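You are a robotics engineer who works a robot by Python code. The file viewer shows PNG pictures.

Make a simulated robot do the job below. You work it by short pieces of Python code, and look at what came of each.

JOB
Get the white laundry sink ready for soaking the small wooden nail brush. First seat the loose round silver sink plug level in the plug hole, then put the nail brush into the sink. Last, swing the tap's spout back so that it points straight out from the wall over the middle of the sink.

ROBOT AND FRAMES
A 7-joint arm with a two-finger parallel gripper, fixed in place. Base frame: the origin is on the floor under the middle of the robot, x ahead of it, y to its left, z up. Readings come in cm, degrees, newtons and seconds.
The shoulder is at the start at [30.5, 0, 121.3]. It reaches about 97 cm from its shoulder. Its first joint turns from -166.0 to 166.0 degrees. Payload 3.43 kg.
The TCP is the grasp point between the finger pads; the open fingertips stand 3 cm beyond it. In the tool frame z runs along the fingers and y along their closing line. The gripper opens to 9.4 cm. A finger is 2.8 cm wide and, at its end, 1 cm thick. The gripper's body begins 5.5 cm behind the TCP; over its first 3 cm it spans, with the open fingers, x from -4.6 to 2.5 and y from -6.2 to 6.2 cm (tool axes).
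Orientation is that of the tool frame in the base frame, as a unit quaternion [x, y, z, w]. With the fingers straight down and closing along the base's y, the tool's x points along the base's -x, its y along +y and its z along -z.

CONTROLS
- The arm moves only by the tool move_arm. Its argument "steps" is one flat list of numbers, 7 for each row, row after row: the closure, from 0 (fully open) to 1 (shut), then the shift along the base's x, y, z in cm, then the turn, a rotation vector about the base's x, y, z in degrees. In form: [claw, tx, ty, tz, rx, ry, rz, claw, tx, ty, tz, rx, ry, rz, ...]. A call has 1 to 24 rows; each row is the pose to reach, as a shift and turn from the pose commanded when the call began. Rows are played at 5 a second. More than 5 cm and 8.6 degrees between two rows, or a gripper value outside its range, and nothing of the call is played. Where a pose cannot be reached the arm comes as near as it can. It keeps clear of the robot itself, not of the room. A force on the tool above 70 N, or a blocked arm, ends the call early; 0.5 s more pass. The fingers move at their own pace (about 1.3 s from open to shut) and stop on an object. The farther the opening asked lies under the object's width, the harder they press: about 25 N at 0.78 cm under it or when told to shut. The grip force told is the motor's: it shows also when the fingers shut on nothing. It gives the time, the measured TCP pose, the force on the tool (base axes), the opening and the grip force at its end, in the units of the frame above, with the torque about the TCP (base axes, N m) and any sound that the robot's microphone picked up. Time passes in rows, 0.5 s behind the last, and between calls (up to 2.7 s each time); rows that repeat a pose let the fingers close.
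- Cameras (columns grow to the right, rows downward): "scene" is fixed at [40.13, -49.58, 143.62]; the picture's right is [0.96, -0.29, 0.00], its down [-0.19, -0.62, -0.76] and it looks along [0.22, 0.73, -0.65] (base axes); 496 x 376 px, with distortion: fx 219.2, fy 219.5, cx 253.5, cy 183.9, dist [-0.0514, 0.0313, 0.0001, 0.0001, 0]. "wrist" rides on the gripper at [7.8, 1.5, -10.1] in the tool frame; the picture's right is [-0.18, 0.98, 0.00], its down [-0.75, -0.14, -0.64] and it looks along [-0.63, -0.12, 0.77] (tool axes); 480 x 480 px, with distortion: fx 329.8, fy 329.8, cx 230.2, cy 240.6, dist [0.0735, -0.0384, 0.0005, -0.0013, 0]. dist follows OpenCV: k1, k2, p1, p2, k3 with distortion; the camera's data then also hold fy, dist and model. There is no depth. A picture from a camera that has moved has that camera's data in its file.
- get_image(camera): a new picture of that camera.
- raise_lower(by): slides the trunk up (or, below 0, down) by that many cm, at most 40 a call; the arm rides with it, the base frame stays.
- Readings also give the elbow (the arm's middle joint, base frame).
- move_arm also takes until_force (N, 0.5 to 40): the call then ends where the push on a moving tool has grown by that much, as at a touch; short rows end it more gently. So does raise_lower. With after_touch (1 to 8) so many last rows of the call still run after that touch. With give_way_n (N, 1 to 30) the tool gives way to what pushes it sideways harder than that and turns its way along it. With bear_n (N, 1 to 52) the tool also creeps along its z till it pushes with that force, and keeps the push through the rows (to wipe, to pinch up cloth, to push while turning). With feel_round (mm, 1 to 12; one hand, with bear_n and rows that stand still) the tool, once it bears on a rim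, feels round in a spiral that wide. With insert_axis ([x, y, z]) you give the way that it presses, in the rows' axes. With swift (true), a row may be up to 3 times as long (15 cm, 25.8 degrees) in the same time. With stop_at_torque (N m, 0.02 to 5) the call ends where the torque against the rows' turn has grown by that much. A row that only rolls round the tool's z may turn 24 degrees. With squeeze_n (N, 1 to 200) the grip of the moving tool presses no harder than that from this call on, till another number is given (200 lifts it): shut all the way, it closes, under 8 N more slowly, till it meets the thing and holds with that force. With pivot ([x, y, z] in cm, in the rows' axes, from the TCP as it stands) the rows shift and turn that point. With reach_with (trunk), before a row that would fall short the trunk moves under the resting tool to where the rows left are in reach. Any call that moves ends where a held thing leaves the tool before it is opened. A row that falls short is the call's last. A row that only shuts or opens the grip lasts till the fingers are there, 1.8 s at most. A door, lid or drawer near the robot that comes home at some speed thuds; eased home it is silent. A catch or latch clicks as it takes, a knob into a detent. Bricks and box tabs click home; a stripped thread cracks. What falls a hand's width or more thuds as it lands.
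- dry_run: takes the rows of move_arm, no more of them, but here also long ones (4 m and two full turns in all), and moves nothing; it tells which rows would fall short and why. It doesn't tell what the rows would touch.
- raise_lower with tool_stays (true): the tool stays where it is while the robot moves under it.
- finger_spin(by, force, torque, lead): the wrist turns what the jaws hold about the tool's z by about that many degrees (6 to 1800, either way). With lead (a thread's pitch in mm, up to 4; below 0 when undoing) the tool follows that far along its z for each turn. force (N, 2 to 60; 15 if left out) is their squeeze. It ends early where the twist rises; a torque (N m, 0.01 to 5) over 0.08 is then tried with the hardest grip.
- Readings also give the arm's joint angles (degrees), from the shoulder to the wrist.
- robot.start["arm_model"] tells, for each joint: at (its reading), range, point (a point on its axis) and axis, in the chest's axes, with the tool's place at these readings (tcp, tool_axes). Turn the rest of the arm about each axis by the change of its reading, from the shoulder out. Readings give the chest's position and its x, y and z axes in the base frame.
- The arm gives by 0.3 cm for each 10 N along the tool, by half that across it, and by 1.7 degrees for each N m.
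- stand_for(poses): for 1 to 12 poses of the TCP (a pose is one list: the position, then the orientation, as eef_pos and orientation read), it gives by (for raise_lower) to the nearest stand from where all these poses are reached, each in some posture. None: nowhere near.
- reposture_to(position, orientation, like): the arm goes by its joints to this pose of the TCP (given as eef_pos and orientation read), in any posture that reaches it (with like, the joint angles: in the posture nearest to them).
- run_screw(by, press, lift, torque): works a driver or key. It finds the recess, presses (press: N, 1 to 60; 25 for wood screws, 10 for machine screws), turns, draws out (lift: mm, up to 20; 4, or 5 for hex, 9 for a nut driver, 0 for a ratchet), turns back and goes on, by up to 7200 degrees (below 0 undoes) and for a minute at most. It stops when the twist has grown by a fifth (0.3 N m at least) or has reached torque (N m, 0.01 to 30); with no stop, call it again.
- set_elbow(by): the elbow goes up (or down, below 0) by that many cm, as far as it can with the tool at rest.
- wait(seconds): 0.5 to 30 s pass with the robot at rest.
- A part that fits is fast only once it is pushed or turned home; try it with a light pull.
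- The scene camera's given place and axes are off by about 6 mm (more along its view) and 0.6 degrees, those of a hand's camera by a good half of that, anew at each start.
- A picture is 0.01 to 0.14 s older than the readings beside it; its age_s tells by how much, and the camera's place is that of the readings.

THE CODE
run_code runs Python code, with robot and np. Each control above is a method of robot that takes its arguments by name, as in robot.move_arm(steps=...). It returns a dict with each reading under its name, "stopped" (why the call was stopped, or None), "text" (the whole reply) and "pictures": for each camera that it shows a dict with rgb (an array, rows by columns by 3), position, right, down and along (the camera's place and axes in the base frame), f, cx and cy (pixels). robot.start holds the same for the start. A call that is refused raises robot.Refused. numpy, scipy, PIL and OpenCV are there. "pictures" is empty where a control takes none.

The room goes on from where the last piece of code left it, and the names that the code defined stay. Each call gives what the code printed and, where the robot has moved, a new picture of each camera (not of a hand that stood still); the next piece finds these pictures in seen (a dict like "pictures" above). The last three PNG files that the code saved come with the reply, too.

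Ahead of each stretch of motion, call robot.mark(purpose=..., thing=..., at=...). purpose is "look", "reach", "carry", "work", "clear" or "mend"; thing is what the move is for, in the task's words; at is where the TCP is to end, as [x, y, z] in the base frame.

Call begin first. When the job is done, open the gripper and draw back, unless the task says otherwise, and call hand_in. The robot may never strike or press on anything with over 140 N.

Request:
begin()

```text
The code runs in /workdir/runs/start0.
t: 0.0
eef_pos: [41.61, 40.54, 122.8]
orientation: [0.001, 1.0, 0.0, -0.001]
ft_force: [0.1, 0.2, -0.4]
wrist_torque: [0.0, 0.0, 0.02]
grip_width: 9.41
finger_force: 0.0
joint angles: [-19.9, 103.9, -65.5, 115.2, 113.8, -105.2, 141.4]
elbow: [65.76, 16.73, 132.54]
trunk travel left (down, up): [-32.8, 16.2]
chest position: [30.63, 0.08, 121.18]
chest axes: [[1.0, -0.0004, -0.0014], [0.0004, 1.0, -0.0009], [0.0014, 0.0009, 1.0]]
at 0 s; pictures: scene, wrist
```

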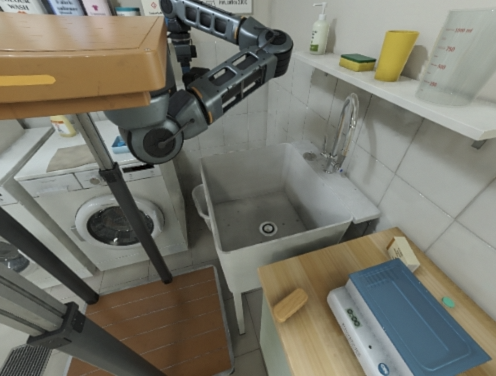

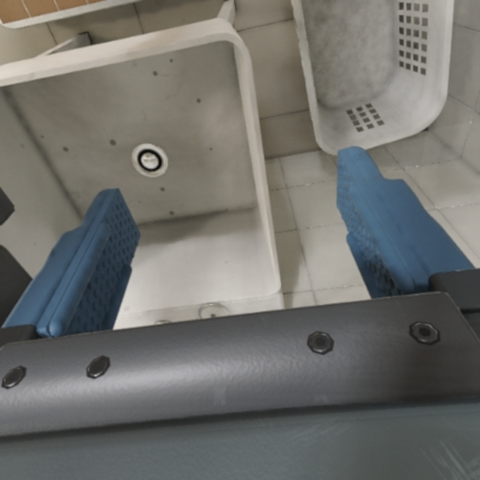

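```python
import cv2
from PIL import Image
from scipy.spatial.transform import Rotation as R
s=robot.start
for k,v in s.items():
    if k not in('pictures','text'): print(k,v)
for c,p in s['pictures'].items():
    print(c,{k:v for k,v in p.items() if k!='rgb'})
def crop(p,x0,y0,x1,y1,k,name):
    im=p['rgb'][y0:y1,x0:x1]
    im=cv2.resize(np.ascontiguousarray(im),None,fx=k,fy=k,interpolation=cv2.INTER_CUBIC)
    Image.fromarray(im).save(name)
P0=s['pictures']
crop(P0['scene'],0,0,496,376,3,'a.png')
crop(P0['scene'],270,80,400,200,8,'b.png')
crop(P0['wrist'],0,0,480,480,2,'c.png')
```

```text
stopped None
t 0.0
eef_pos [41.61, 40.54, 122.8]
orientation [0.001, 1.0, 0.0, -0.001]
ft_force [0.1, 0.2, -0.4]
wrist_torque [0.0, 0.0, 0.02]
grip_width 9.41
finger_force 0.0
joint angles [-19.9, 103.9, -65.5, 115.2, 113.8, -105.2, 141.4]
elbow [65.76, 16.73, 132.54]
trunk travel left (down, up) [-32.8, 16.2]
chest position [30.63, 0.08, 121.18]
chest axes [[1.0, -0.0004, -0.0014], [0.0004, 1.0, -0.0009], [0.0014, 0.0009, 1.0]]
arm_model {'at': [-19.87, 103.94, -65.45, 115.17, 113.79, -105.23, 141.35], 'range': [[-164.0, 164.0], [-84.0, 124.0], [-147.0, 147.0], [2.0, 147.0], [-164.0, 164.0], [-115.0, 115.0], [-172.0, 172.0]], 'point': [[-0.19, -0.12, 10.13], [-0.17, -0.11, 0.13], [10.85, 3.88, 3.06], [35.0, 16.38, 11.47], [28.94, 25.8, 15.99], [10.64, 40.44, 22.35], [10.65, 40.45, 15.35]], 'axis': [[0.0014, 0.0009, -1.0], [0.34, -0.9404, -0.0004], [0.9124, 0.3297, 0.2425], [-0.0661, -0.466, 0.8823], [-0.7536, 0.6028, 0.2619], [0.625, 0.7806, 0.0019], [0.0018, 0.001, -1.0]], 'slides': [False, False, False, False, False, False, False], 'tcp': [10.67, 40.46, 1.85], 'tool_axes': [[-1.0, 0.0006, -0.0018], [0.0006, 1.0, 0.001], [0.0018, 0.001, -1.0]]}
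scene {'position': array([ 40.13, -49.58, 143.62]), 'right': array([ 0.9562, -0.2928,  0.    ]), 'down': array([-0.1899, -0.6201, -0.7612]), 'along': array([ 0.2229,  0.7278, -0.6485]), 'f': 219.2, 'cx': 253.5, 'cy': 183.9, 'fy': 219.5, 'dist': array([-0.0514,  0.0313,  0.0001,  0.0001,  0.    ]), 'model': 'radial', 'age_s': 0.094}
wrist {'position': array([ 33.74,  42.22, 132.75]), 'right': array([ 1.863e-01,  9.825e-01, -3.000e-04]), 'down': array([ 0.754 , -0.1428,  0.6411]), 'along': array([ 0.6298, -0.1197, -0.7675]), 'f': 329.8, 'cx': 230.2, 'cy': 240.6, 'fy': 329.8, 'dist': array([ 0.0735, -0.0384,  0.0005, -0.0013,  0.    ]), 'model': 'radial', 'age_s': 0.088}
at 0 s; pictures: a.png, b.png, c.png
```

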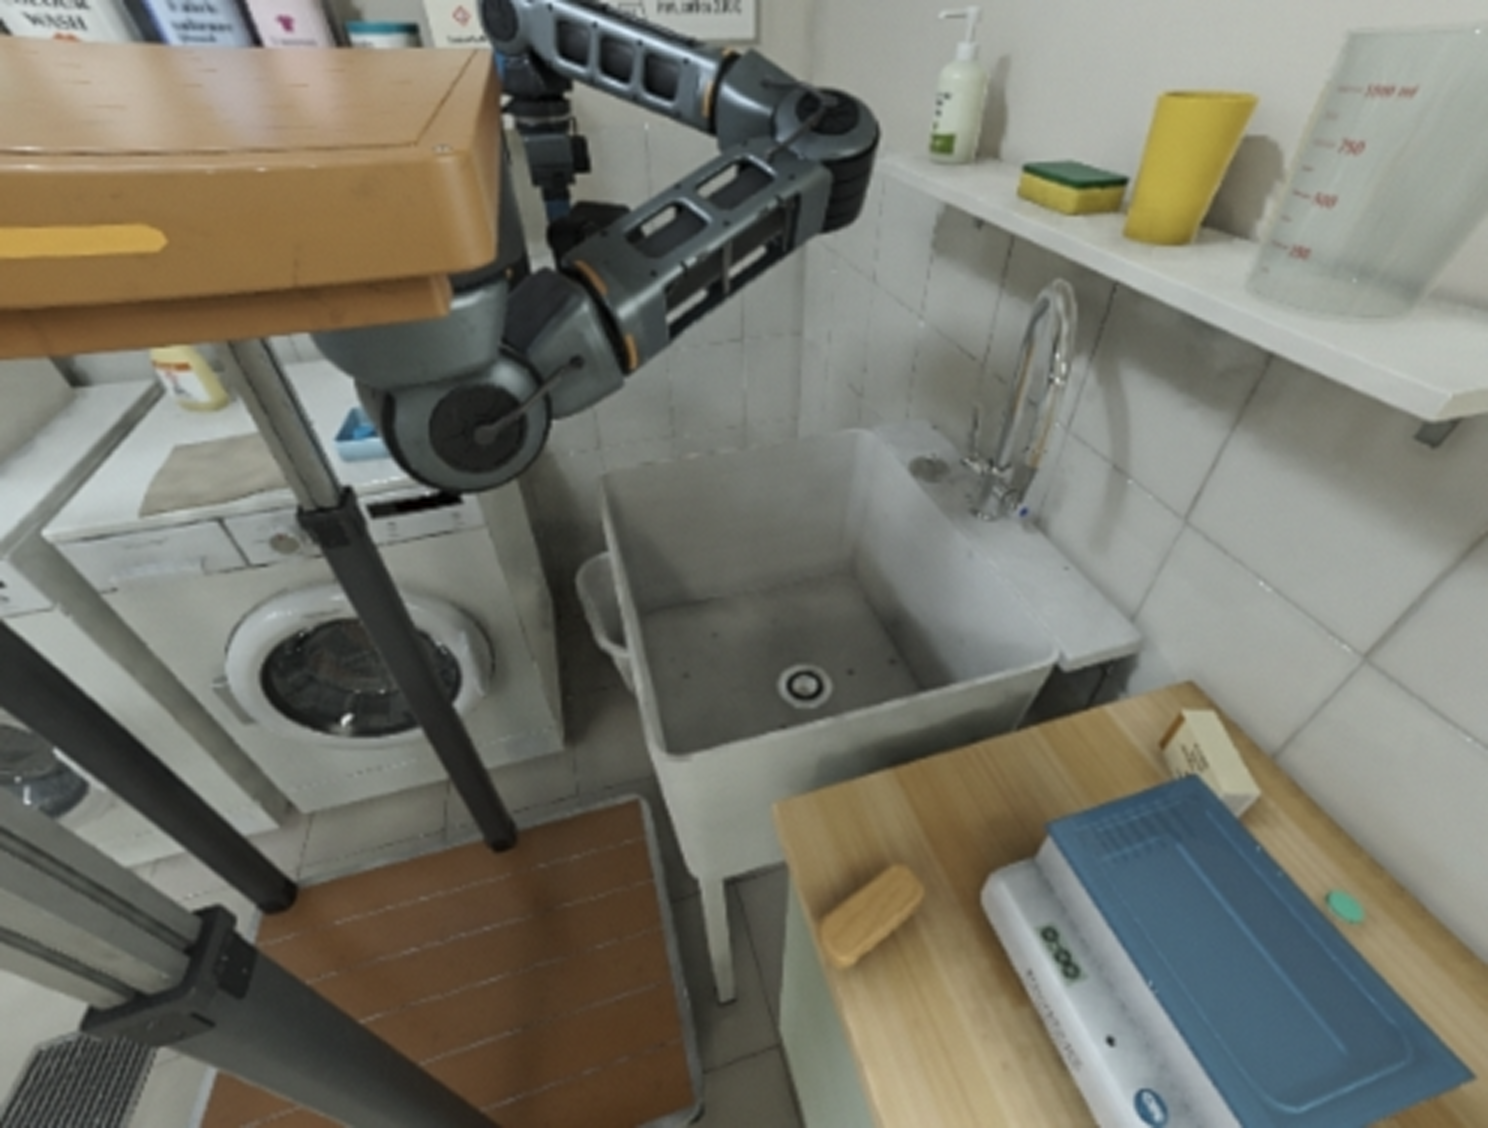

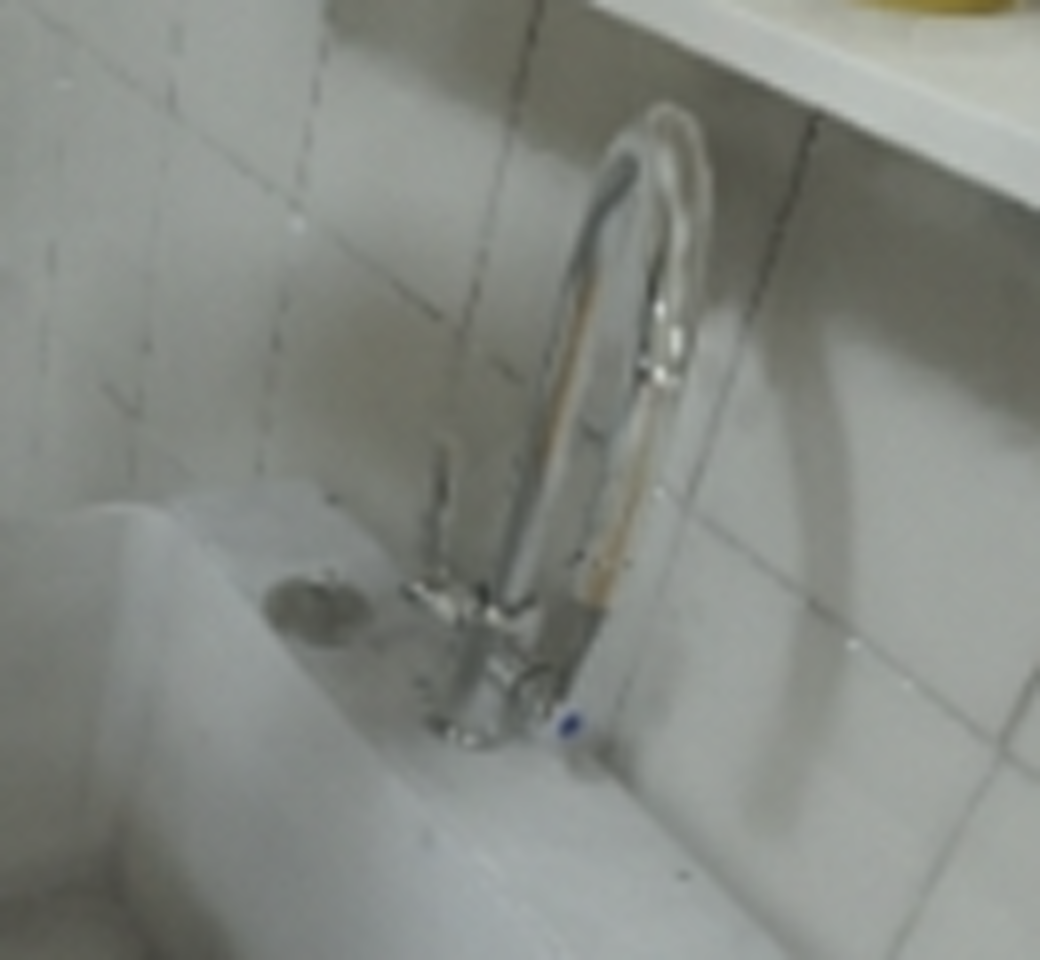

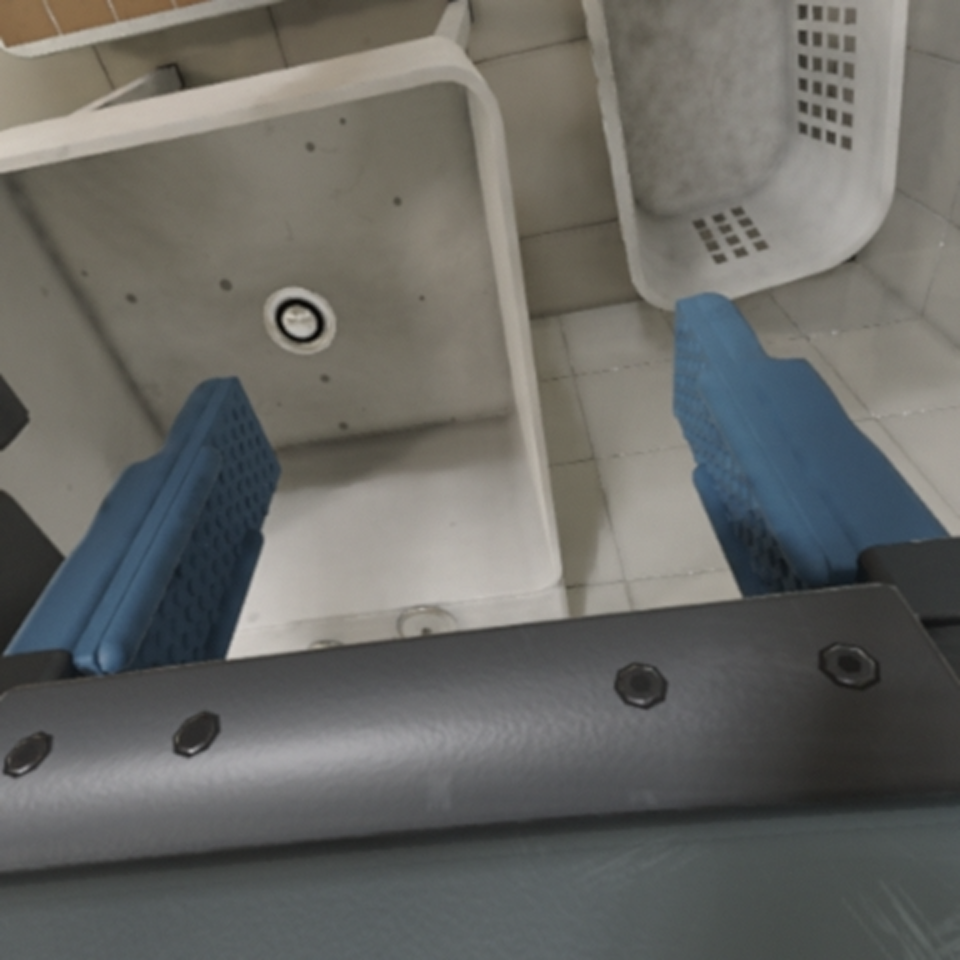

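```python
def Kof(p): return np.array([[p['f'],0,p['cx']],[0,p.get('fy',p['f']),p['cy']],[0,0,1.]])
def ray(p,u,v):
    n=cv2.undistortPoints(np.array([[[u,v]]],float),Kof(p),np.array(p['dist'],float))[0,0]
    d=n[0]*np.array(p['right'])+n[1]*np.array(p['down'])+np.array(p['along'])
    return np.array(p['position'],float),d/np.linalg.norm(d)
def proj(p,X):
    X=np.atleast_2d(np.array(X,float))-p['position']
    c=np.stack([X@p['right'],X@p['down'],X@p['along']],1)
    return cv2.projectPoints(c,np.zeros(3),np.zeros(3),Kof(p),np.array(p['dist'],float))[0][:,0]
def tri(*obs):
    A=np.zeros((3,3));b=np.zeros(3);rs=[]
    for p,u,v in obs:
        o,d=ray(p,u,v);M=np.eye(3)-np.outer(d,d);A+=M;b+=M@o;rs.append((o,M))
    X=np.linalg.solve(A,b)
    return X.round(2),[round(float(np.linalg.norm(M@(X-o))),2) for o,M in rs]
def onz(p,u,v,z):
    o,d=ray(p,u,v);return (o+d*(z-o[2])/d[2]).round(2)
def onx(p,u,v,x):
    o,d=ray(p,u,v);return (o+d*(x-o[0])/d[0]).round(2)
def U(u,v,k,x0=0,y0=0): return ((u+.5)/k-.5+x0,(v+.5)/k-.5+y0)
S0,W0=P0['scene'],P0['wrist']
print('drain',tri((S0,*U(805,686,3)),(W0,*U(300,320,2))))
print('plug',tri((S0,*U(318,610,8,270,80)),(W0,*U(427,624,2))))
print('corner far-left inner',tri((S0,*U(868,430,3)),(W0,*U(556,585,2))))
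print('corner near-left',tri((S0,*U(604,476,3)),(W0,*U(478,72,2))))
crop(S0,290,135,350,185,16,'a.png')
crop(W0,130,280,290,335,7,'b.png')
crop(W0,120,130,180,190,14,'c.png')
```

```text
drain (array([67.62, 14.96, 54.7 ]), [0.05, 0.05])
plug (array([91.79, 27.31, 85.91]), [0.09, 0.09])
corner far-left inner (array([87.97, 42.12, 85.58]), [0.32, 0.32])
corner near-left (array([41.39, 41.94, 84.74]), [0.35, 0.35])
at 0 s; pictures: a.png, b.png, c.png
```

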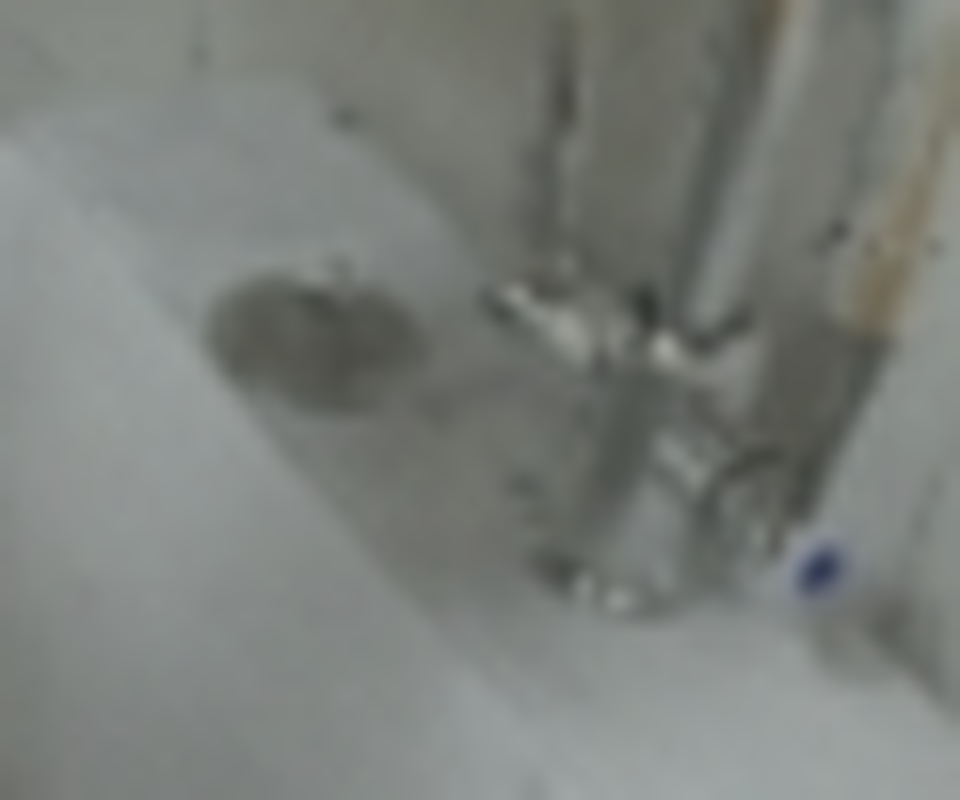

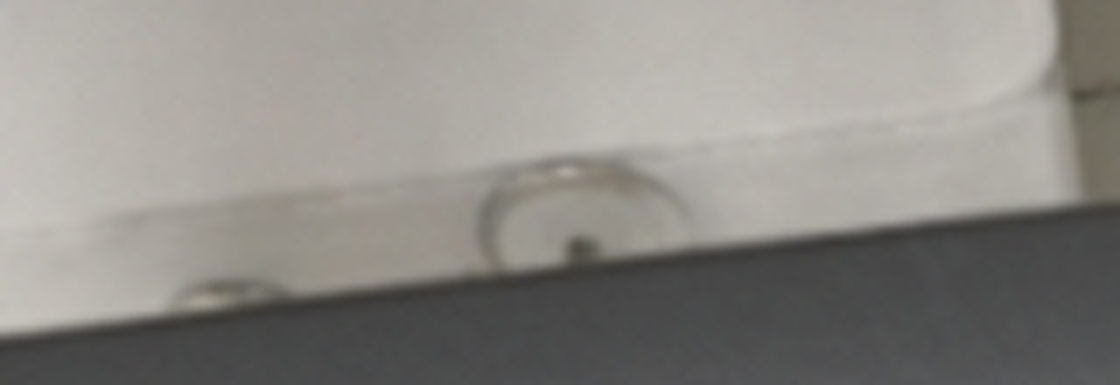

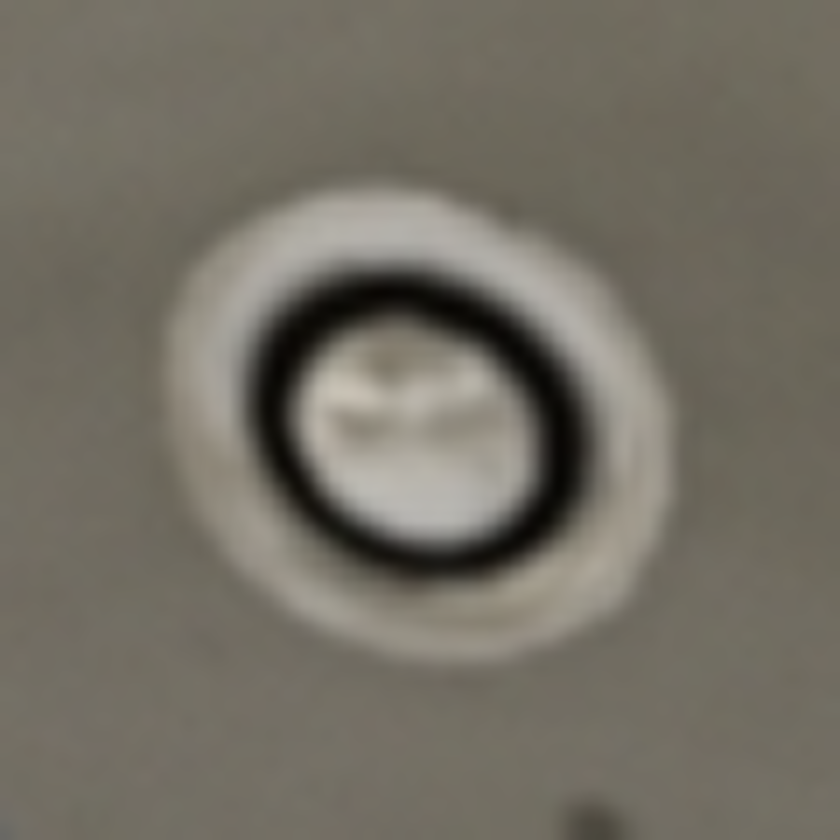

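```python
for n,uv in dict(ledge_back_r=(1140,637),ledge_front_r=(1062,660),ledge_back_l=(928,421),sink_near_r=(668,758),tapbase=(990,513)).items():
    print(n,onz(S0,*U(*uv,3),85))
for n,uv in dict(shelf_front_r=(1443,400),shelf_front_l=(885,155),shelf_r_back=(1487,388),bracket=(1430,440),shelfback=(1230,235),shelfback2=(1470,310),shelfback3=(1000,160)).items():
    print(n,[onx(S0,*U(*uv,3),x) for x in (85,88,91,100)])
print('riser', [onx(S0,*U(u,v,8,270,80),94) for u,v in [(505,600),(550,420),(590,260),(665,110)]])
for x in (84,86,88,90,92,94): print(x,onx(S0,*U(660,375,8,270,80),x),onx(S0,*U(665,115,8,270,80),x))
for z in (75,80,85,90): print(z,[onz(S0,*U(u,v,3),z) for u,v in [(775,803),(1192,682),(872,915)]])
crop(S0,255,270,325,335,14,'a.png')
crop(S0,280,0,496,170,6,'b.png')
```

```text
ledge_back_r [ 99.47 -12.22  85.  ]
ledge_front_r [ 88.09 -12.42  85.  ]
ledge_back_l [99.8  42.46 85.  ]
sink_near_r [ 41.89 -11.57  85.  ]
tapbase [95.47 14.95 85.  ]
shelf_front_r [array([ 85.  , -29.69, 127.13]), array([ 88.  , -28.36, 126.03]), array([ 91.  , -27.03, 124.93]), array([100.  , -23.05, 121.62])]
shelf_front_l [array([ 85.  ,  40.91, 128.04]), array([ 88.  ,  46.96, 126.99]), array([ 91.  ,  53.01, 125.95]), array([100.  ,  71.16, 122.83])]
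shelf_r_back [array([ 85.  , -30.91, 128.37]), array([ 88.  , -29.66, 127.35]), array([ 91.  , -28.41, 126.33]), array([100.  , -24.66, 123.27])]
bracket [array([ 85.  , -30.4 , 125.05]), array([ 88.  , -29.12, 123.81]), array([ 91.  , -27.83, 122.57]), array([100.  , -23.99, 118.85])]
shelfback [array([ 85.  , -13.22, 131.5 ]), array([ 88.  , -10.78, 130.69]), array([ 91.  ,  -8.35, 129.88]), array([100.  ,  -1.06, 127.45])]
shelfback2 [array([ 85.  , -28.11, 131.4 ]), array([ 88.  , -26.68, 130.58]), array([ 91.  , -25.24, 129.77]), array([100.  , -20.93, 127.32])]
shelfback3 [array([ 85.  ,  15.08, 131.54]), array([ 88.  ,  19.4 , 130.73]), array([ 91.  ,  23.73, 129.92]), array([100. ,  36.7, 127.5])]
riser [array([94.  , 14.09, 94.29]), array([ 94.  ,  14.34, 104.41]), array([ 94.  ,  14.51, 112.33]), array([ 94.  ,  12.38, 119.69])]
84 [ 84.    -2.58 115.94] [ 84.     0.81 123.99]
86 [ 86.    -0.43 114.68] [ 86.     3.11 123.09]
88 [ 88.     1.71 113.42] [ 88.    5.4 122.2]
90 [ 90.     3.85 112.16] [ 90.    7.7 121.3]
92 [ 92.    6.  110.9] [ 92.    10.   120.41]
94 [ 94.     8.14 109.64] [ 94.    12.3  119.51]
75 [array([ 52.54, -14.21,  75.  ]), array([110.58, -14.53,  75.  ]), array([ 58.03, -28.35,  75.  ])]
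80 [array([ 51.64, -16.79,  80.  ]), array([105.45, -17.09,  80.  ]), array([ 56.72, -29.9 ,  80.  ])]
85 [array([ 50.73, -19.36,  85.  ]), array([100.32, -19.64,  85.  ]), array([ 55.42, -31.44,  85.  ])]
90 [array([ 49.83, -21.94,  90.  ]), array([ 95.18, -22.2 ,  90.  ]), array([ 54.11, -32.99,  90.  ])]
at 0 s; pictures: a.png, b.png
```

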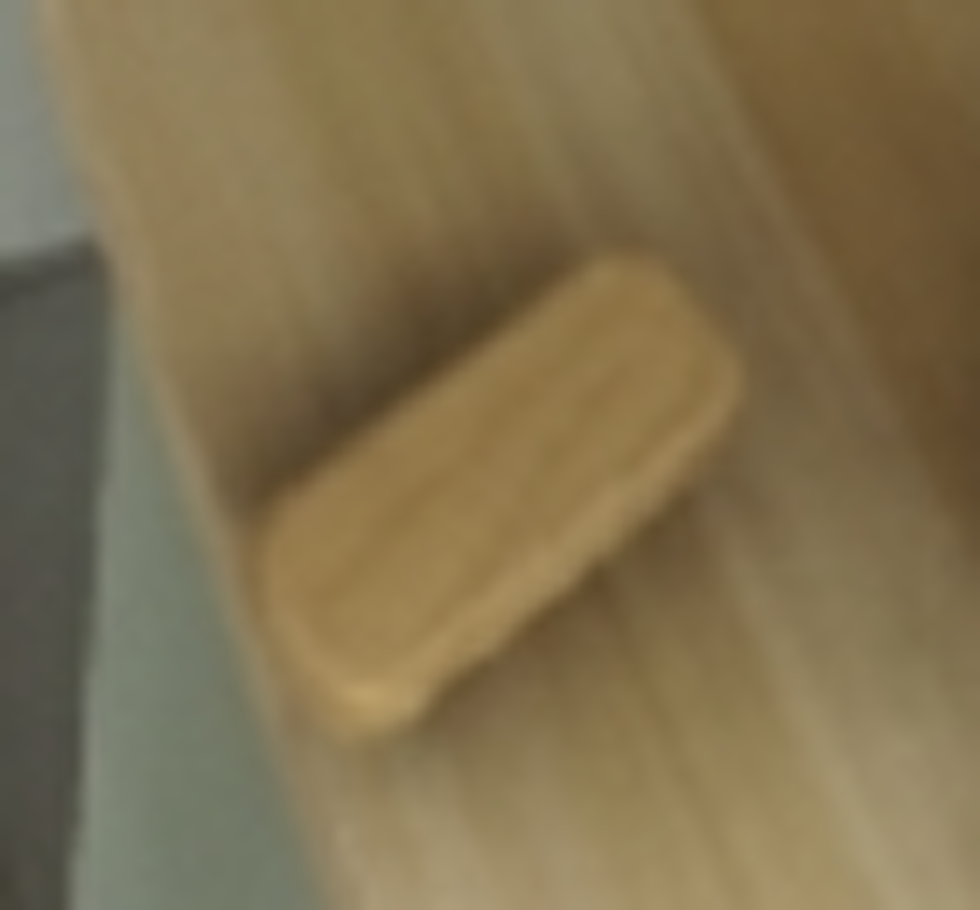

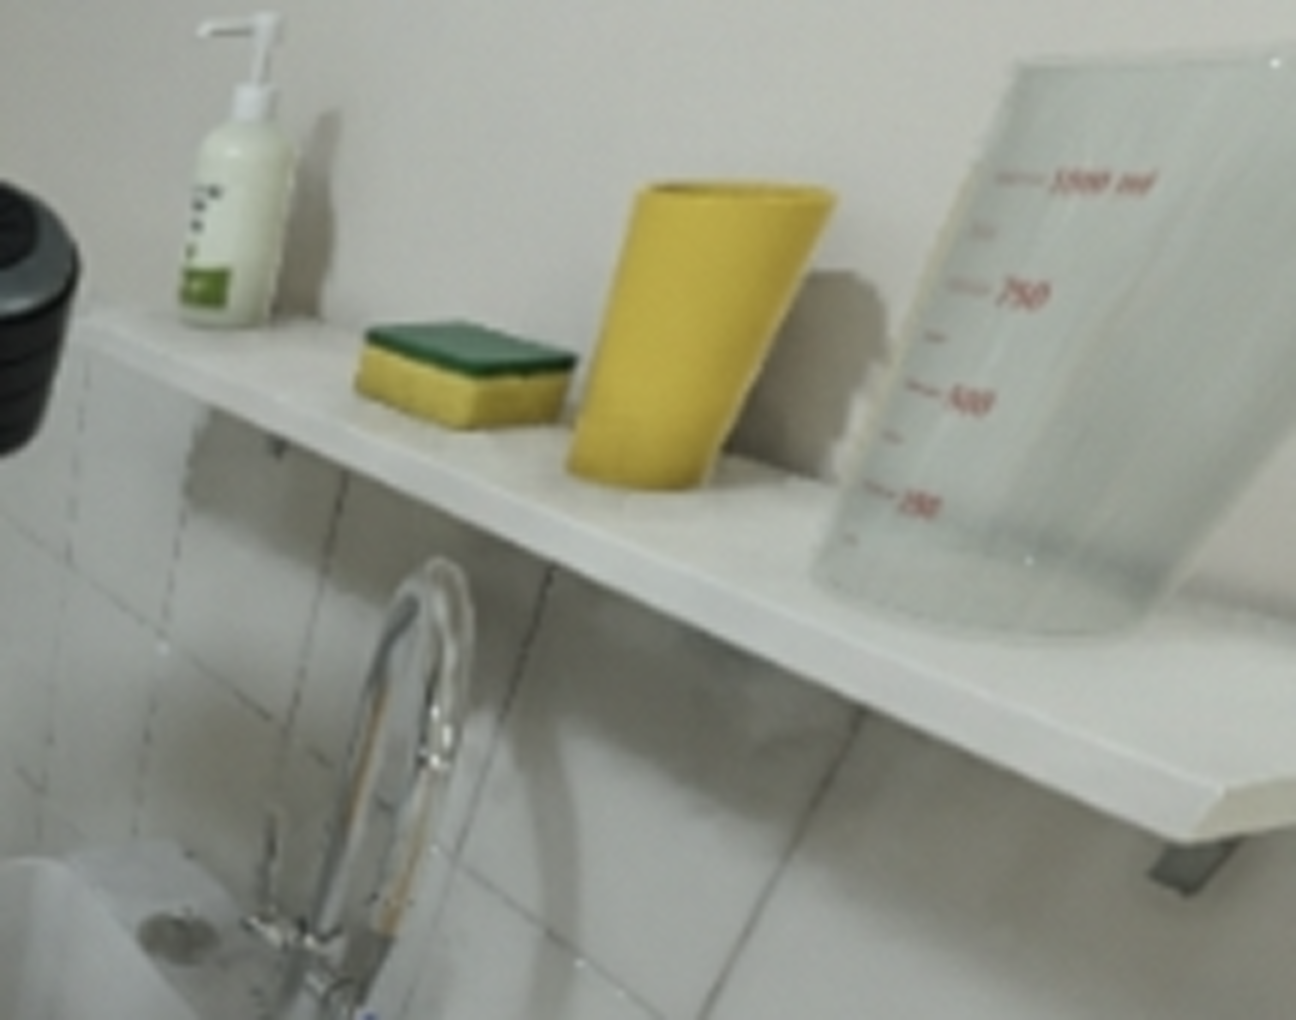

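```python
print('lever L',[onx(S0,*U(u,v,8,270,80),95.3) for u,v in [(446,438),(437,570),(410,590)]])
print('lever R',[onx(S0,*U(u,v,8,270,80),95.3) for u,v in [(570,725),(540,695),(600,590),(640,430),(580,555)]])
R0=R.from_quat([0,1,0,0])
def ori(yaw=0,pitch=0): # pitch>0: fingers lean toward +x (before yaw)
    return R.from_euler('z',yaw,degrees=True)*R.from_euler('y',-pitch,degrees=True)*R0
cur={'p':np.array(s['eef_pos'],float),'R':R.from_quat(s['orientation']),'c':0.}
def claw(w): return float(np.clip(1-w/9.4,0,1))
from scipy.interpolate import PchipInterpolator,CubicSpline
def plan(way,v=16.,w=30.,n=None):
    # way: list of (pos,Rot,claw); smooth path with eased timing
    ps=[cur['p']]+[np.array(a[0],float) for a in way]
    rv=[np.zeros(3)]+[(a[1]*cur['R'].inv()).as_rotvec(degrees=True) for a in way]
    cs=[cur['c']]+[a[2] for a in way]
    d=[0]
    for i in range(1,len(ps)): d.append(d[-1]+max(np.linalg.norm(ps[i]-ps[i-1])/v,np.linalg.norm(rv[i]-rv[i-1])/w,0.05))
    d=np.array(d);Y=np.c_[cs,np.array(ps)-ps[0],rv]
    f=PchipInterpolator(d,Y)
    if n is None: n=int(min(24,max(3,np.ceil(d[-1]*5*1.3)+1)))
    t=np.linspace(0,1,401);a=.25
    vel=np.minimum(1,np.minimum(t,1-t)/a);vel=np.sin(vel*np.pi/2)**2;S=np.cumsum(vel);S=(S-S[0])/(S[-1]-S[0])
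    rows=f(np.interp(np.arange(1,n+1)/n,t,S)*d[-1]);rows[:,0]=np.clip(rows[:,0],0,1)
    return rows
def show(r):
    print({k:r[k] for k in r if k not in('pictures','text','chest axes','chest position')})
def go(way,v=16.,w=30.,n=None,hold=0,**kw):
    rows=plan(way,v,w,n)
    if hold: rows=np.vstack([rows]+[rows[-1:]]*hold)
    r=robot.move_arm(steps=[float(x) for x in rows.ravel()],**kw)
    if r['stopped']: cur.update(p=np.array(r['eef_pos'],float),R=R.from_quat(r['orientation']),c=way[-1][2])
    else: cur.update(p=np.array(way[-1][0],float),R=way[-1][1],c=way[-1][2])
    print(r['text']);return r
def dry(way,**k):
    rows=plan(way,**k);dd=np.diff(np.vstack([np.zeros(7),rows]),axis=0)
    print(len(rows),np.linalg.norm(dd[:,1:4],axis=1).max(),np.linalg.norm(dd[:,4:],axis=1).max())
    r=robot.dry_run(steps=[float(x) for x in rows.ravel()]);print(r['text']);return r
def wcam(p,Rr):
    M=Rr.as_matrix();q=dict(W0);M0=R.from_quat(s['orientation']).as_matrix()
    q['position']=np.array(p)+M@M0.T@(W0['position']-np.array(s['eef_pos']))
    for k in('right','down','along'): q[k]=M@M0.T@W0[k]
    return q
for p,yaw in [((78,32,104),-15),((82,31,102),-20),((88,29,96),-30)]:
    print(proj(wcam(p,ori(yaw)),[[92,27.3,86],[95,15,86],[95,21,92],[95,21,100]]).round())
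dry([((80,31.5,104),ori(-20),0)])
```

```text
lever L [array([95.3 , 23.67, 98.55]), array([95.3 , 21.78, 91.28]), array([95.3 , 23.77, 88.74])]
lever R [array([95.3 ,  8.33, 90.06]), array([95.3 , 11.05, 90.07]), array([95.3 ,  9.15, 97.69]), array([ 95.3 ,   9.73, 105.99]), array([95.3 , 11.17, 98.48])]
[[245. 236.]
 [164. 286.]
 [204. 312.]
 [198. 387.]]
[[248. 215.]
 [165. 279.]
 [207. 303.]
 [201. 389.]]
[[246. 191.]
 [160. 290.]
 [205. 318.]
 [195. 454.]]
19 3.0660754177320415 1.395490198415104
every row is in reach
at 0 s; pictures: scene, wrist
```

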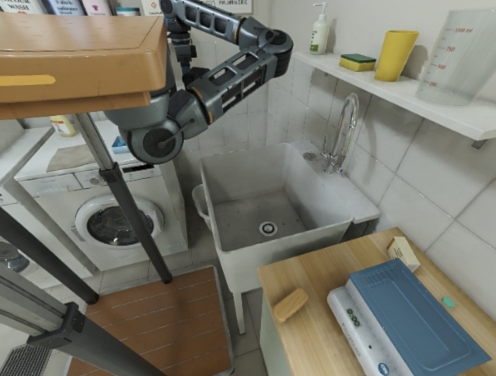

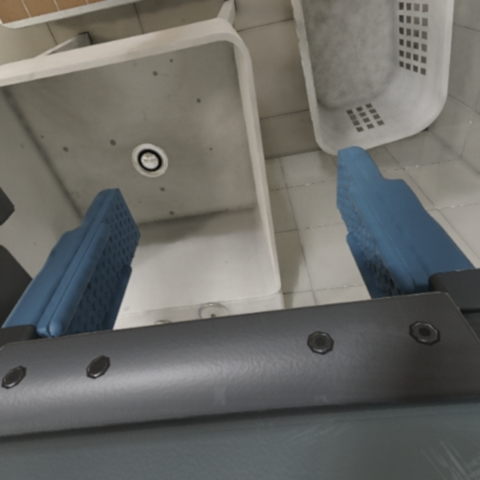

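```python
robot.mark(purpose="reach",thing="sink plug",at=[92,27.3,89])
r=go([((76,31.5,100),ori(-20),0)])
```

```text
t: 4.7
eef_pos: [76.08, 31.51, 100.15]
orientation: [0.171, 0.985, 0.0, 0.0]
ft_force: [0.4, -0.8, 0.3]
wrist_torque: [0.01, -0.02, 0.01]
grip_width: 9.41
finger_force: 0.1
joint angles: [11.3, 88.5, -89.2, 99.6, 88.6, -91.1, 108.0]
elbow: [70.82, -4.17, 120.49]
joints allow a turn about the tool's z of: [60.0, -280.0]
trunk travel left (down, up): [-32.8, 16.2]
chest position: [30.66, 0.04, 121.16]
chest axes: [[1.0, 0.0, -0.0016], [0.0, 1.0, -0.0005], [0.0016, 0.0005, 1.0]]
at 5 s; pictures: scene, wrist
```

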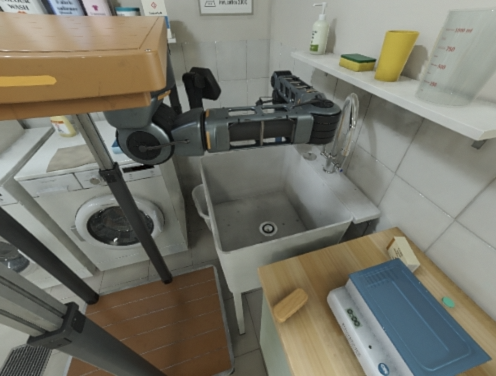

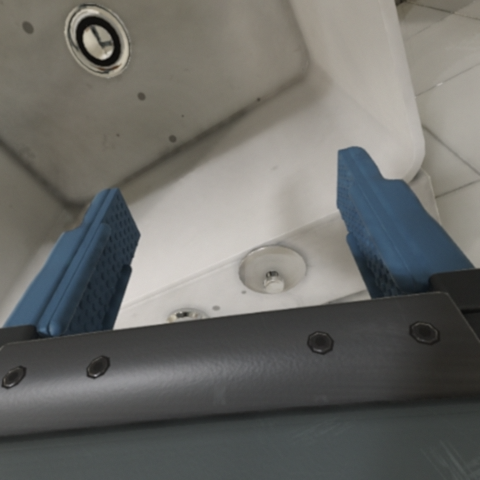

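```python
S1,W1=seen['scene'],seen['wrist']
crop(W1,230,230,320,310,11,'a.png')
crop(W1,55,0,145,90,11,'b.png')
crop(S1,230,50,400,200,6,'c.png')
```

```text
at 5 s; pictures: a.png, b.png, c.png
```

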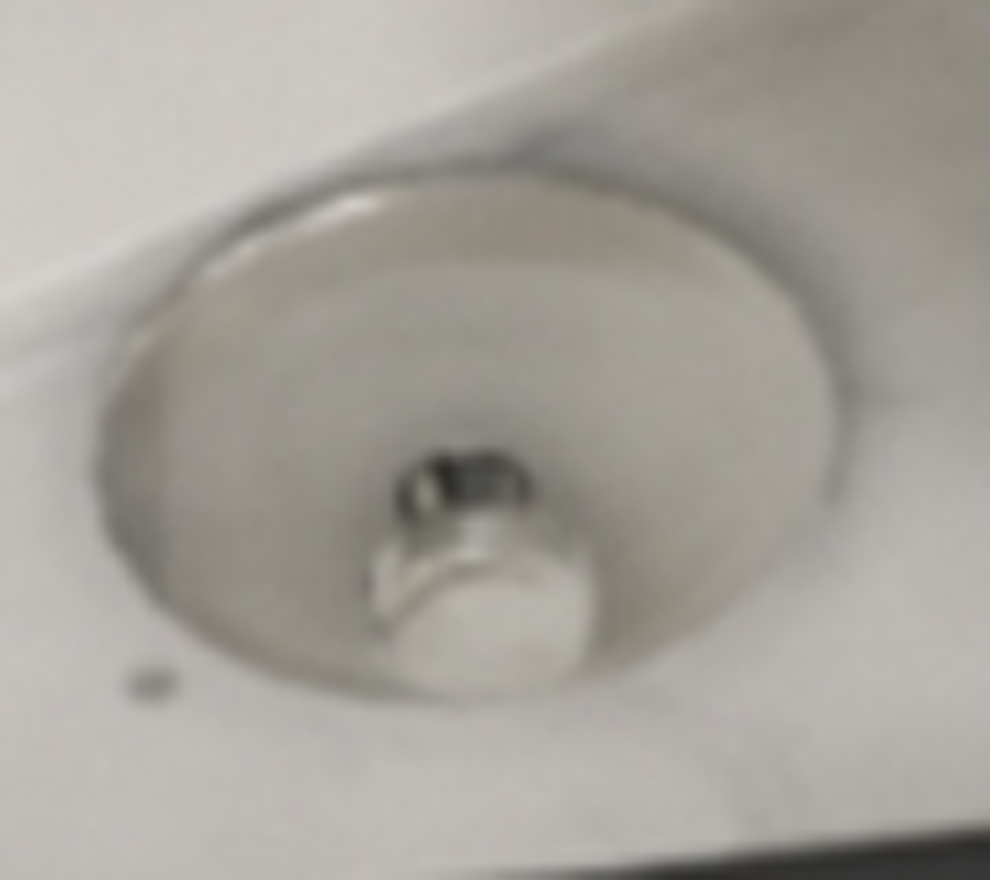

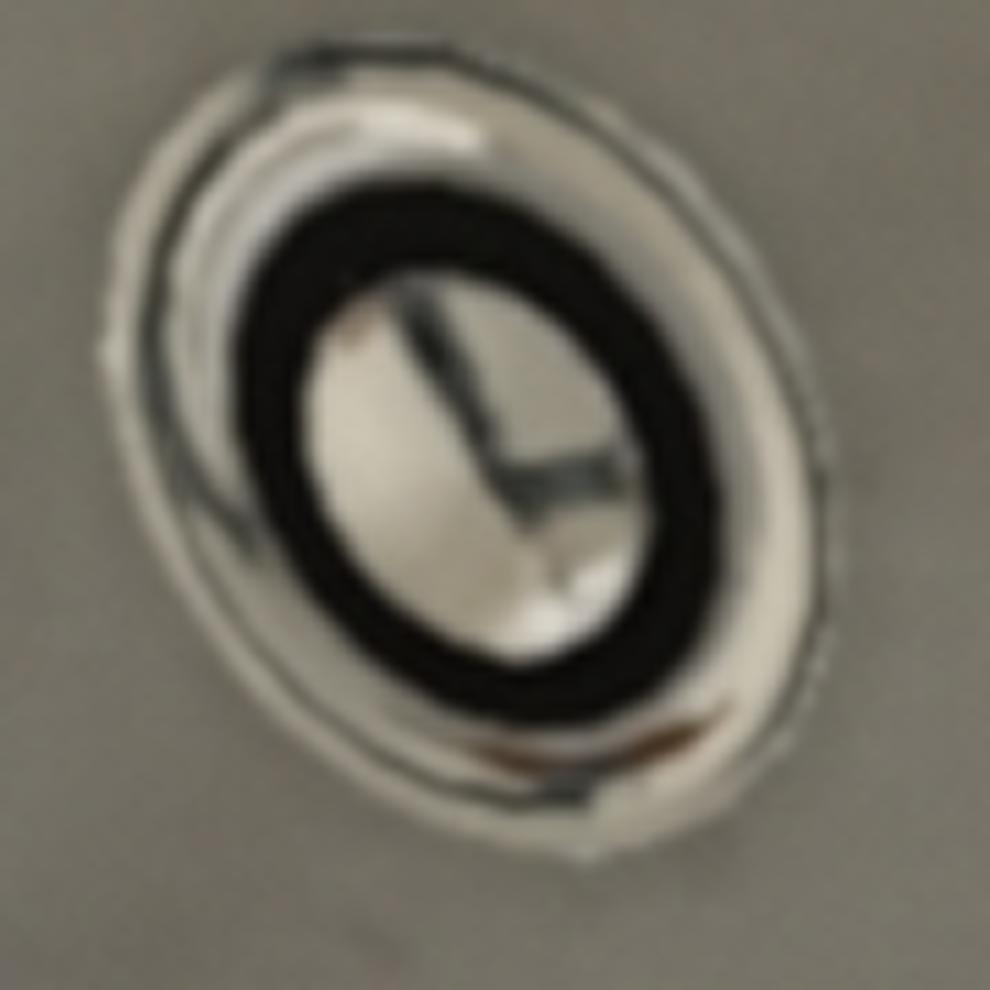

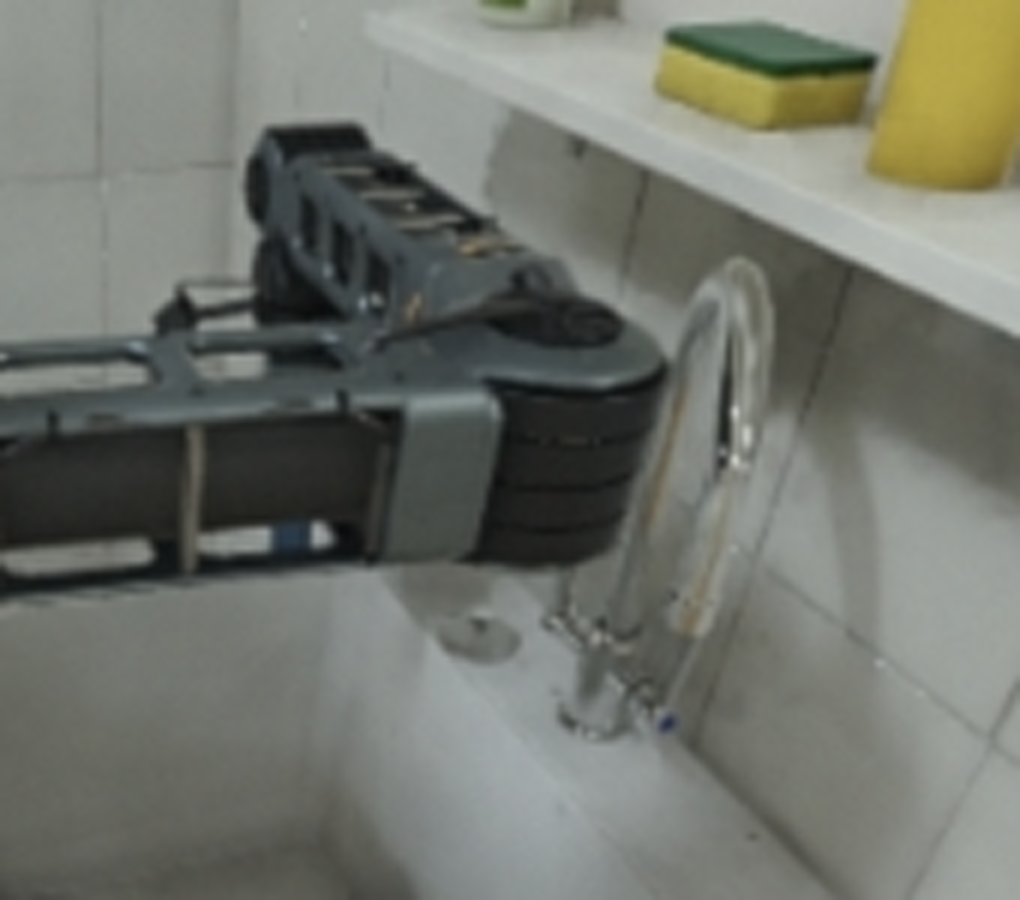

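```python
from scipy.optimize import least_squares
def onz_(p,u,v,z):
    o,d=ray(p,u,v);return (o+d*(z-o[2])/d[2])
def circ(pts):
    pts=np.array(pts)[:,:2];A=np.c_[2*pts,np.ones(len(pts))];c=np.linalg.lstsq(A,(pts**2).sum(1),rcond=None)[0]
    rr=np.sqrt(c[2]+c[0]**2+c[1]**2);return np.round([c[0],c[1],rr,np.std(np.linalg.norm(pts-c[:2],axis=1))],2)
def darkring(p,x0,y0,x1,y1,th=70):
    k=8;g=cv2.resize(cv2.cvtColor(np.ascontiguousarray(p['rgb'][y0:y1,x0:x1]),cv2.COLOR_RGB2GRAY),None,fx=k,fy=k,interpolation=cv2.INTER_CUBIC)
    cs,_=cv2.findContours((g<th).astype(np.uint8),cv2.RETR_LIST,cv2.CHAIN_APPROX_NONE)
    cs=sorted(cs,key=cv2.contourArea,reverse=True)[:2]
    return [[U(u,v,k,x0,y0) for u,v in c[::6,0]] for c in cs]
d0=darkring(W0,130,140,170,180);d1=darkring(W1,70,10,126,70);ds=darkring(S0,260,221,277,236,75)
for z in (53,54,54.5,55,55.5,56):
    print(z,[circ([onz_(p,u,v,z) for u,v in d[0]]) for p,d in((W0,d0),(W1,d1),(S0,ds))],[circ([onz_(p,u,v,z) for u,v in d[1]]) for p,d in((W0,d0),(W1,d1))])
outer=[(100,350),(125,200),(220,65),(360,35),(600,100),(760,270),(838,480),(830,660),(740,800),(590,860),(400,815),(230,700),(140,530)]
print('flange',circ([onz_(W1,*U(u,v,11,55,0),55) for u,v in outer]))
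pl=[(100,470),(130,360),(220,250),(340,188),(480,167),(640,195),(770,280),(838,400),(825,510),(720,620),(600,680),(400,700),(250,668),(140,580)]
for z in (85,85.5,86,86.5): print('plug',z,circ([onz_(W1,*U(u,v,11,230,230),z) for u,v in pl]))
print('stem base',tri((W1,*U(465,495,11,230,230)),(S1,*U(478,630,6,230,50)),(W0,*U(580,252,7,130,280))))
print('knob top',tri((W1,*U(492,638,11,230,230)),(S0,*U(328,270,16,290,135))))
for z in (87,88,88.5,89,89.5):print(z,onz(W1,*U(492,638,11,230,230),z),onz(W1,*U(372,590,11,230,230),z),onz(W1,*U(597,590,11,230,230),z))
print('corner',tri((W1,421,168),(W0,*U(556,583,2))))
for z in (84,85,86): print(z,'edge',onz(W1,*U(0,310,11,230,230),z),onz(W1,*U(690,0,11,230,230),z),onz(W0,*U(100,218,7,130,280),z),onz(W0,*U(850,125,7,130,280),z),onz(S0,*U(300,480,16,290,135),z))
```

```text
53 [array([6.854e+01, 1.424e+01, 3.060e+00, 3.000e-02]), array([6.766e+01, 1.387e+01, 3.170e+00, 2.000e-02]), array([68.14, 16.37,  3.22,  0.08])] [array([6.864e+01, 1.415e+01, 2.290e+00, 2.000e-02]), array([6.768e+01, 1.376e+01, 2.210e+00, 3.000e-02])]
54 [array([6.810e+01, 1.459e+01, 3.030e+00, 3.000e-02]), array([6.769e+01, 1.425e+01, 3.110e+00, 2.000e-02]), array([67.83, 15.64,  3.18,  0.08])] [array([6.82e+01, 1.45e+01, 2.26e+00, 2.00e-02]), array([6.771e+01, 1.414e+01, 2.170e+00, 3.000e-02])]
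54.5 [array([6.788e+01, 1.477e+01, 3.010e+00, 3.000e-02]), array([6.770e+01, 1.444e+01, 3.080e+00, 2.000e-02]), array([67.67, 15.27,  3.17,  0.08])] [array([6.798e+01, 1.468e+01, 2.250e+00, 2.000e-02]), array([6.772e+01, 1.433e+01, 2.150e+00, 3.000e-02])]
55 [array([6.766e+01, 1.494e+01, 2.990e+00, 3.000e-02]), array([6.772e+01, 1.462e+01, 3.050e+00, 2.000e-02]), array([67.52, 14.91,  3.15,  0.08])] [array([6.776e+01, 1.485e+01, 2.230e+00, 2.000e-02]), array([6.773e+01, 1.452e+01, 2.140e+00, 3.000e-02])]
55.5 [array([6.745e+01, 1.512e+01, 2.970e+00, 3.000e-02]), array([6.773e+01, 1.481e+01, 3.030e+00, 2.000e-02]), array([67.36, 14.55,  3.13,  0.08])] [array([6.754e+01, 1.503e+01, 2.220e+00, 2.000e-02]), array([6.775e+01, 1.472e+01, 2.120e+00, 3.000e-02])]
56 [array([6.723e+01, 1.529e+01, 2.950e+00, 3.000e-02]), array([6.774e+01, 1.500e+01, 3.000e+00, 2.000e-02]), array([67.21, 14.18,  3.11,  0.08])] [array([6.732e+01, 1.521e+01, 2.200e+00, 2.000e-02]), array([6.776e+01, 1.491e+01, 2.100e+00, 3.000e-02])]
flange [67.74 14.53  4.62  0.07]
plug 85 [9.338e+01 2.663e+01 3.650e+00 6.000e-02]
plug 85.5 [9.290e+01 2.681e+01 3.580e+00 6.000e-02]
plug 86 [9.242e+01 2.699e+01 3.510e+00 6.000e-02]
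plug 86.5 [9.194e+01 2.716e+01 3.430e+00 6.000e-02]
stem base (array([91.69, 27.15, 86.94]), [0.21, 0.35, 0.15])
knob top (array([91.74, 27.17, 88.6 ]), [0.25, 0.25])
87 [93.8  26.49 87.  ] [92.64 25.81 87.  ] [93.69 27.62 87.  ]
88 [92.74 26.88 88.  ] [91.63 26.23 88.  ] [92.63 27.97 88.  ]
88.5 [92.21 27.08 88.5 ] [91.12 26.44 88.5 ] [92.1  28.14 88.5 ]
89 [91.68 27.27 89.  ] [90.62 26.65 89.  ] [91.58 28.31 89.  ]
89.5 [91.15 27.47 89.5 ] [90.11 26.86 89.5 ] [91.05 28.48 89.5 ]
corner (array([87.93, 42.24, 85.83]), [0.06, 0.06])
84 edge [90.21 23.19 84.  ] [90.05 30.61 84.  ] [90.82 11.02 84.  ] [90.93 36.11 84.  ] [89.33 23.19 84.  ]
85 edge [89.41 23.66 85.  ] [89.25 30.8  85.  ] [89.65 11.66 85.  ] [89.76 36.24 85.  ] [88.5  21.97 85.  ]
86 edge [88.61 24.13 86.  ] [88.46 30.99 86.  ] [88.48 12.3  86.  ] [88.58 36.36 86.  ] [87.68 20.75 86.  ]
at 5 s; pictures: none, as the robot has not moved
```

```python
np.set_printoptions(suppress=True,precision=2)
def t2b(r,pt): return np.array(r['eef_pos'])+R.from_quat(r['orientation']).apply(pt)
print(proj(W1,t2b(r,[[0,4.7,3],[0,-4.7,3],[.7,4.7,3],[-.7,4.7,3],[.7,-4.7,3],[-.7,-4.7,3],[1.4,4.7,0],[-1.4,4.7,0]])))
Rg=ori(-25,10);zt=Rg.apply([0,0,1])
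knob=np.array([91.8,27.2,88.3])
G=knob-2.1*zt
pre=G-4.0*zt+np.array([-0.8,0.3,0])
print(G,pre)
robot.mark(purpose="reach",thing="sink plug",at=[float(x) for x in G])
r=go([((84,29.8,96.3),ori(-23,7),0.3),(pre,Rg,claw(4.6))],v=11)
W2=r['pictures']['wrist'];S2=r['pictures']['scene']
crop(W2,140,100,340,280,5,'a.png')
crop(S2,260,60,390,200,7,'b.png')
```

```text
[[334.73 174.03]
 [132.14 206.68]
 [335.09 159.49]
 [334.42 187.67]
 [126.37 194.18]
 [137.56 218.46]
 [356.53 180.73]
 [352.34 241.99]]
[91.47 27.35 90.37] [90.04 27.95 94.31]
t: 7.2
eef_pos: [89.77, 27.92, 94.56]
orientation: [0.217, 0.972, -0.02, 0.087]
ft_force: [0.2, 0.6, 0.6]
wrist_torque: [0.01, 0.0, 0.01]
grip_width: 4.68
finger_force: 0.0
joint angles: [9.3, 86.3, -95.6, 79.4, 77.2, -85.0, 96.5]
elbow: [71.09, -2.56, 118.82]
joints allow a turn about the tool's z of: [80.0, -270.0]
trunk travel left (down, up): [-32.8, 16.2]
chest position: [30.68, -0.0, 121.81]
chest axes: [[1.0, 0.0, -0.0018], [0.0, 1.0, -0.0005], [0.0018, 0.0005, 1.0]]
Traceback (most recent call last):
  File "code8", line 12, in <module>
    W2=r['pictures']['wrist'];S2=r['pictures']['scene']
       ~~~~~~~~~~~~~^^^^^^^^^
KeyError: 'wrist'
at 7 s; pictures: scene, wrist
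```

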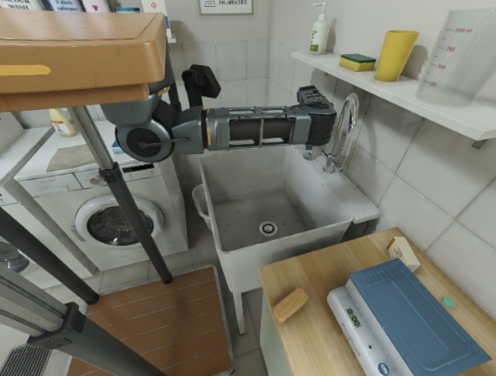

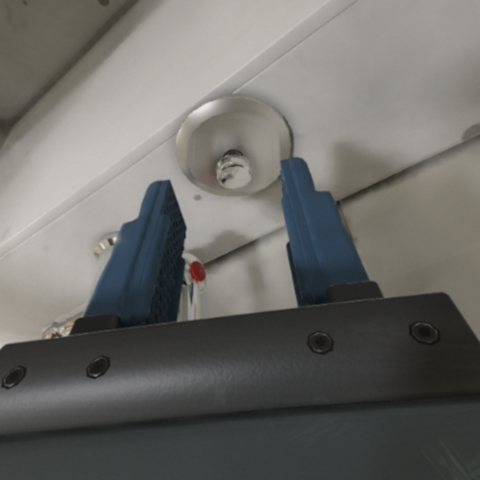

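```python
S2,W2=seen['scene'],seen['wrist']
print({k:v for k,v in W2.items() if k!='rgb'})
print(wcam(r['eef_pos'],R.from_quat(r['orientation']))['position'])
crop(W2,160,80,310,220,7,'a.png')
crop(S2,280,110,370,190,11,'b.png')
crop(W2,30,150,330,350,4,'c.png')
```

```text
{'position': array([ 81.94,  33.38, 103.1 ]), 'right': array([0.58, 0.81, 0.03]), 'down': array([ 0.51, -0.39,  0.76]), 'along': array([ 0.63, -0.43, -0.64]), 'f': 329.8, 'cx': 230.2, 'cy': 240.6, 'fy': 329.8, 'dist': array([ 0.07, -0.04,  0.  , -0.  ,  0.  ]), 'model': 'radial', 'age_s': 0.07}
[ 81.85  33.49 102.93]
at 7 s; pictures: a.png, b.png, c.png
```

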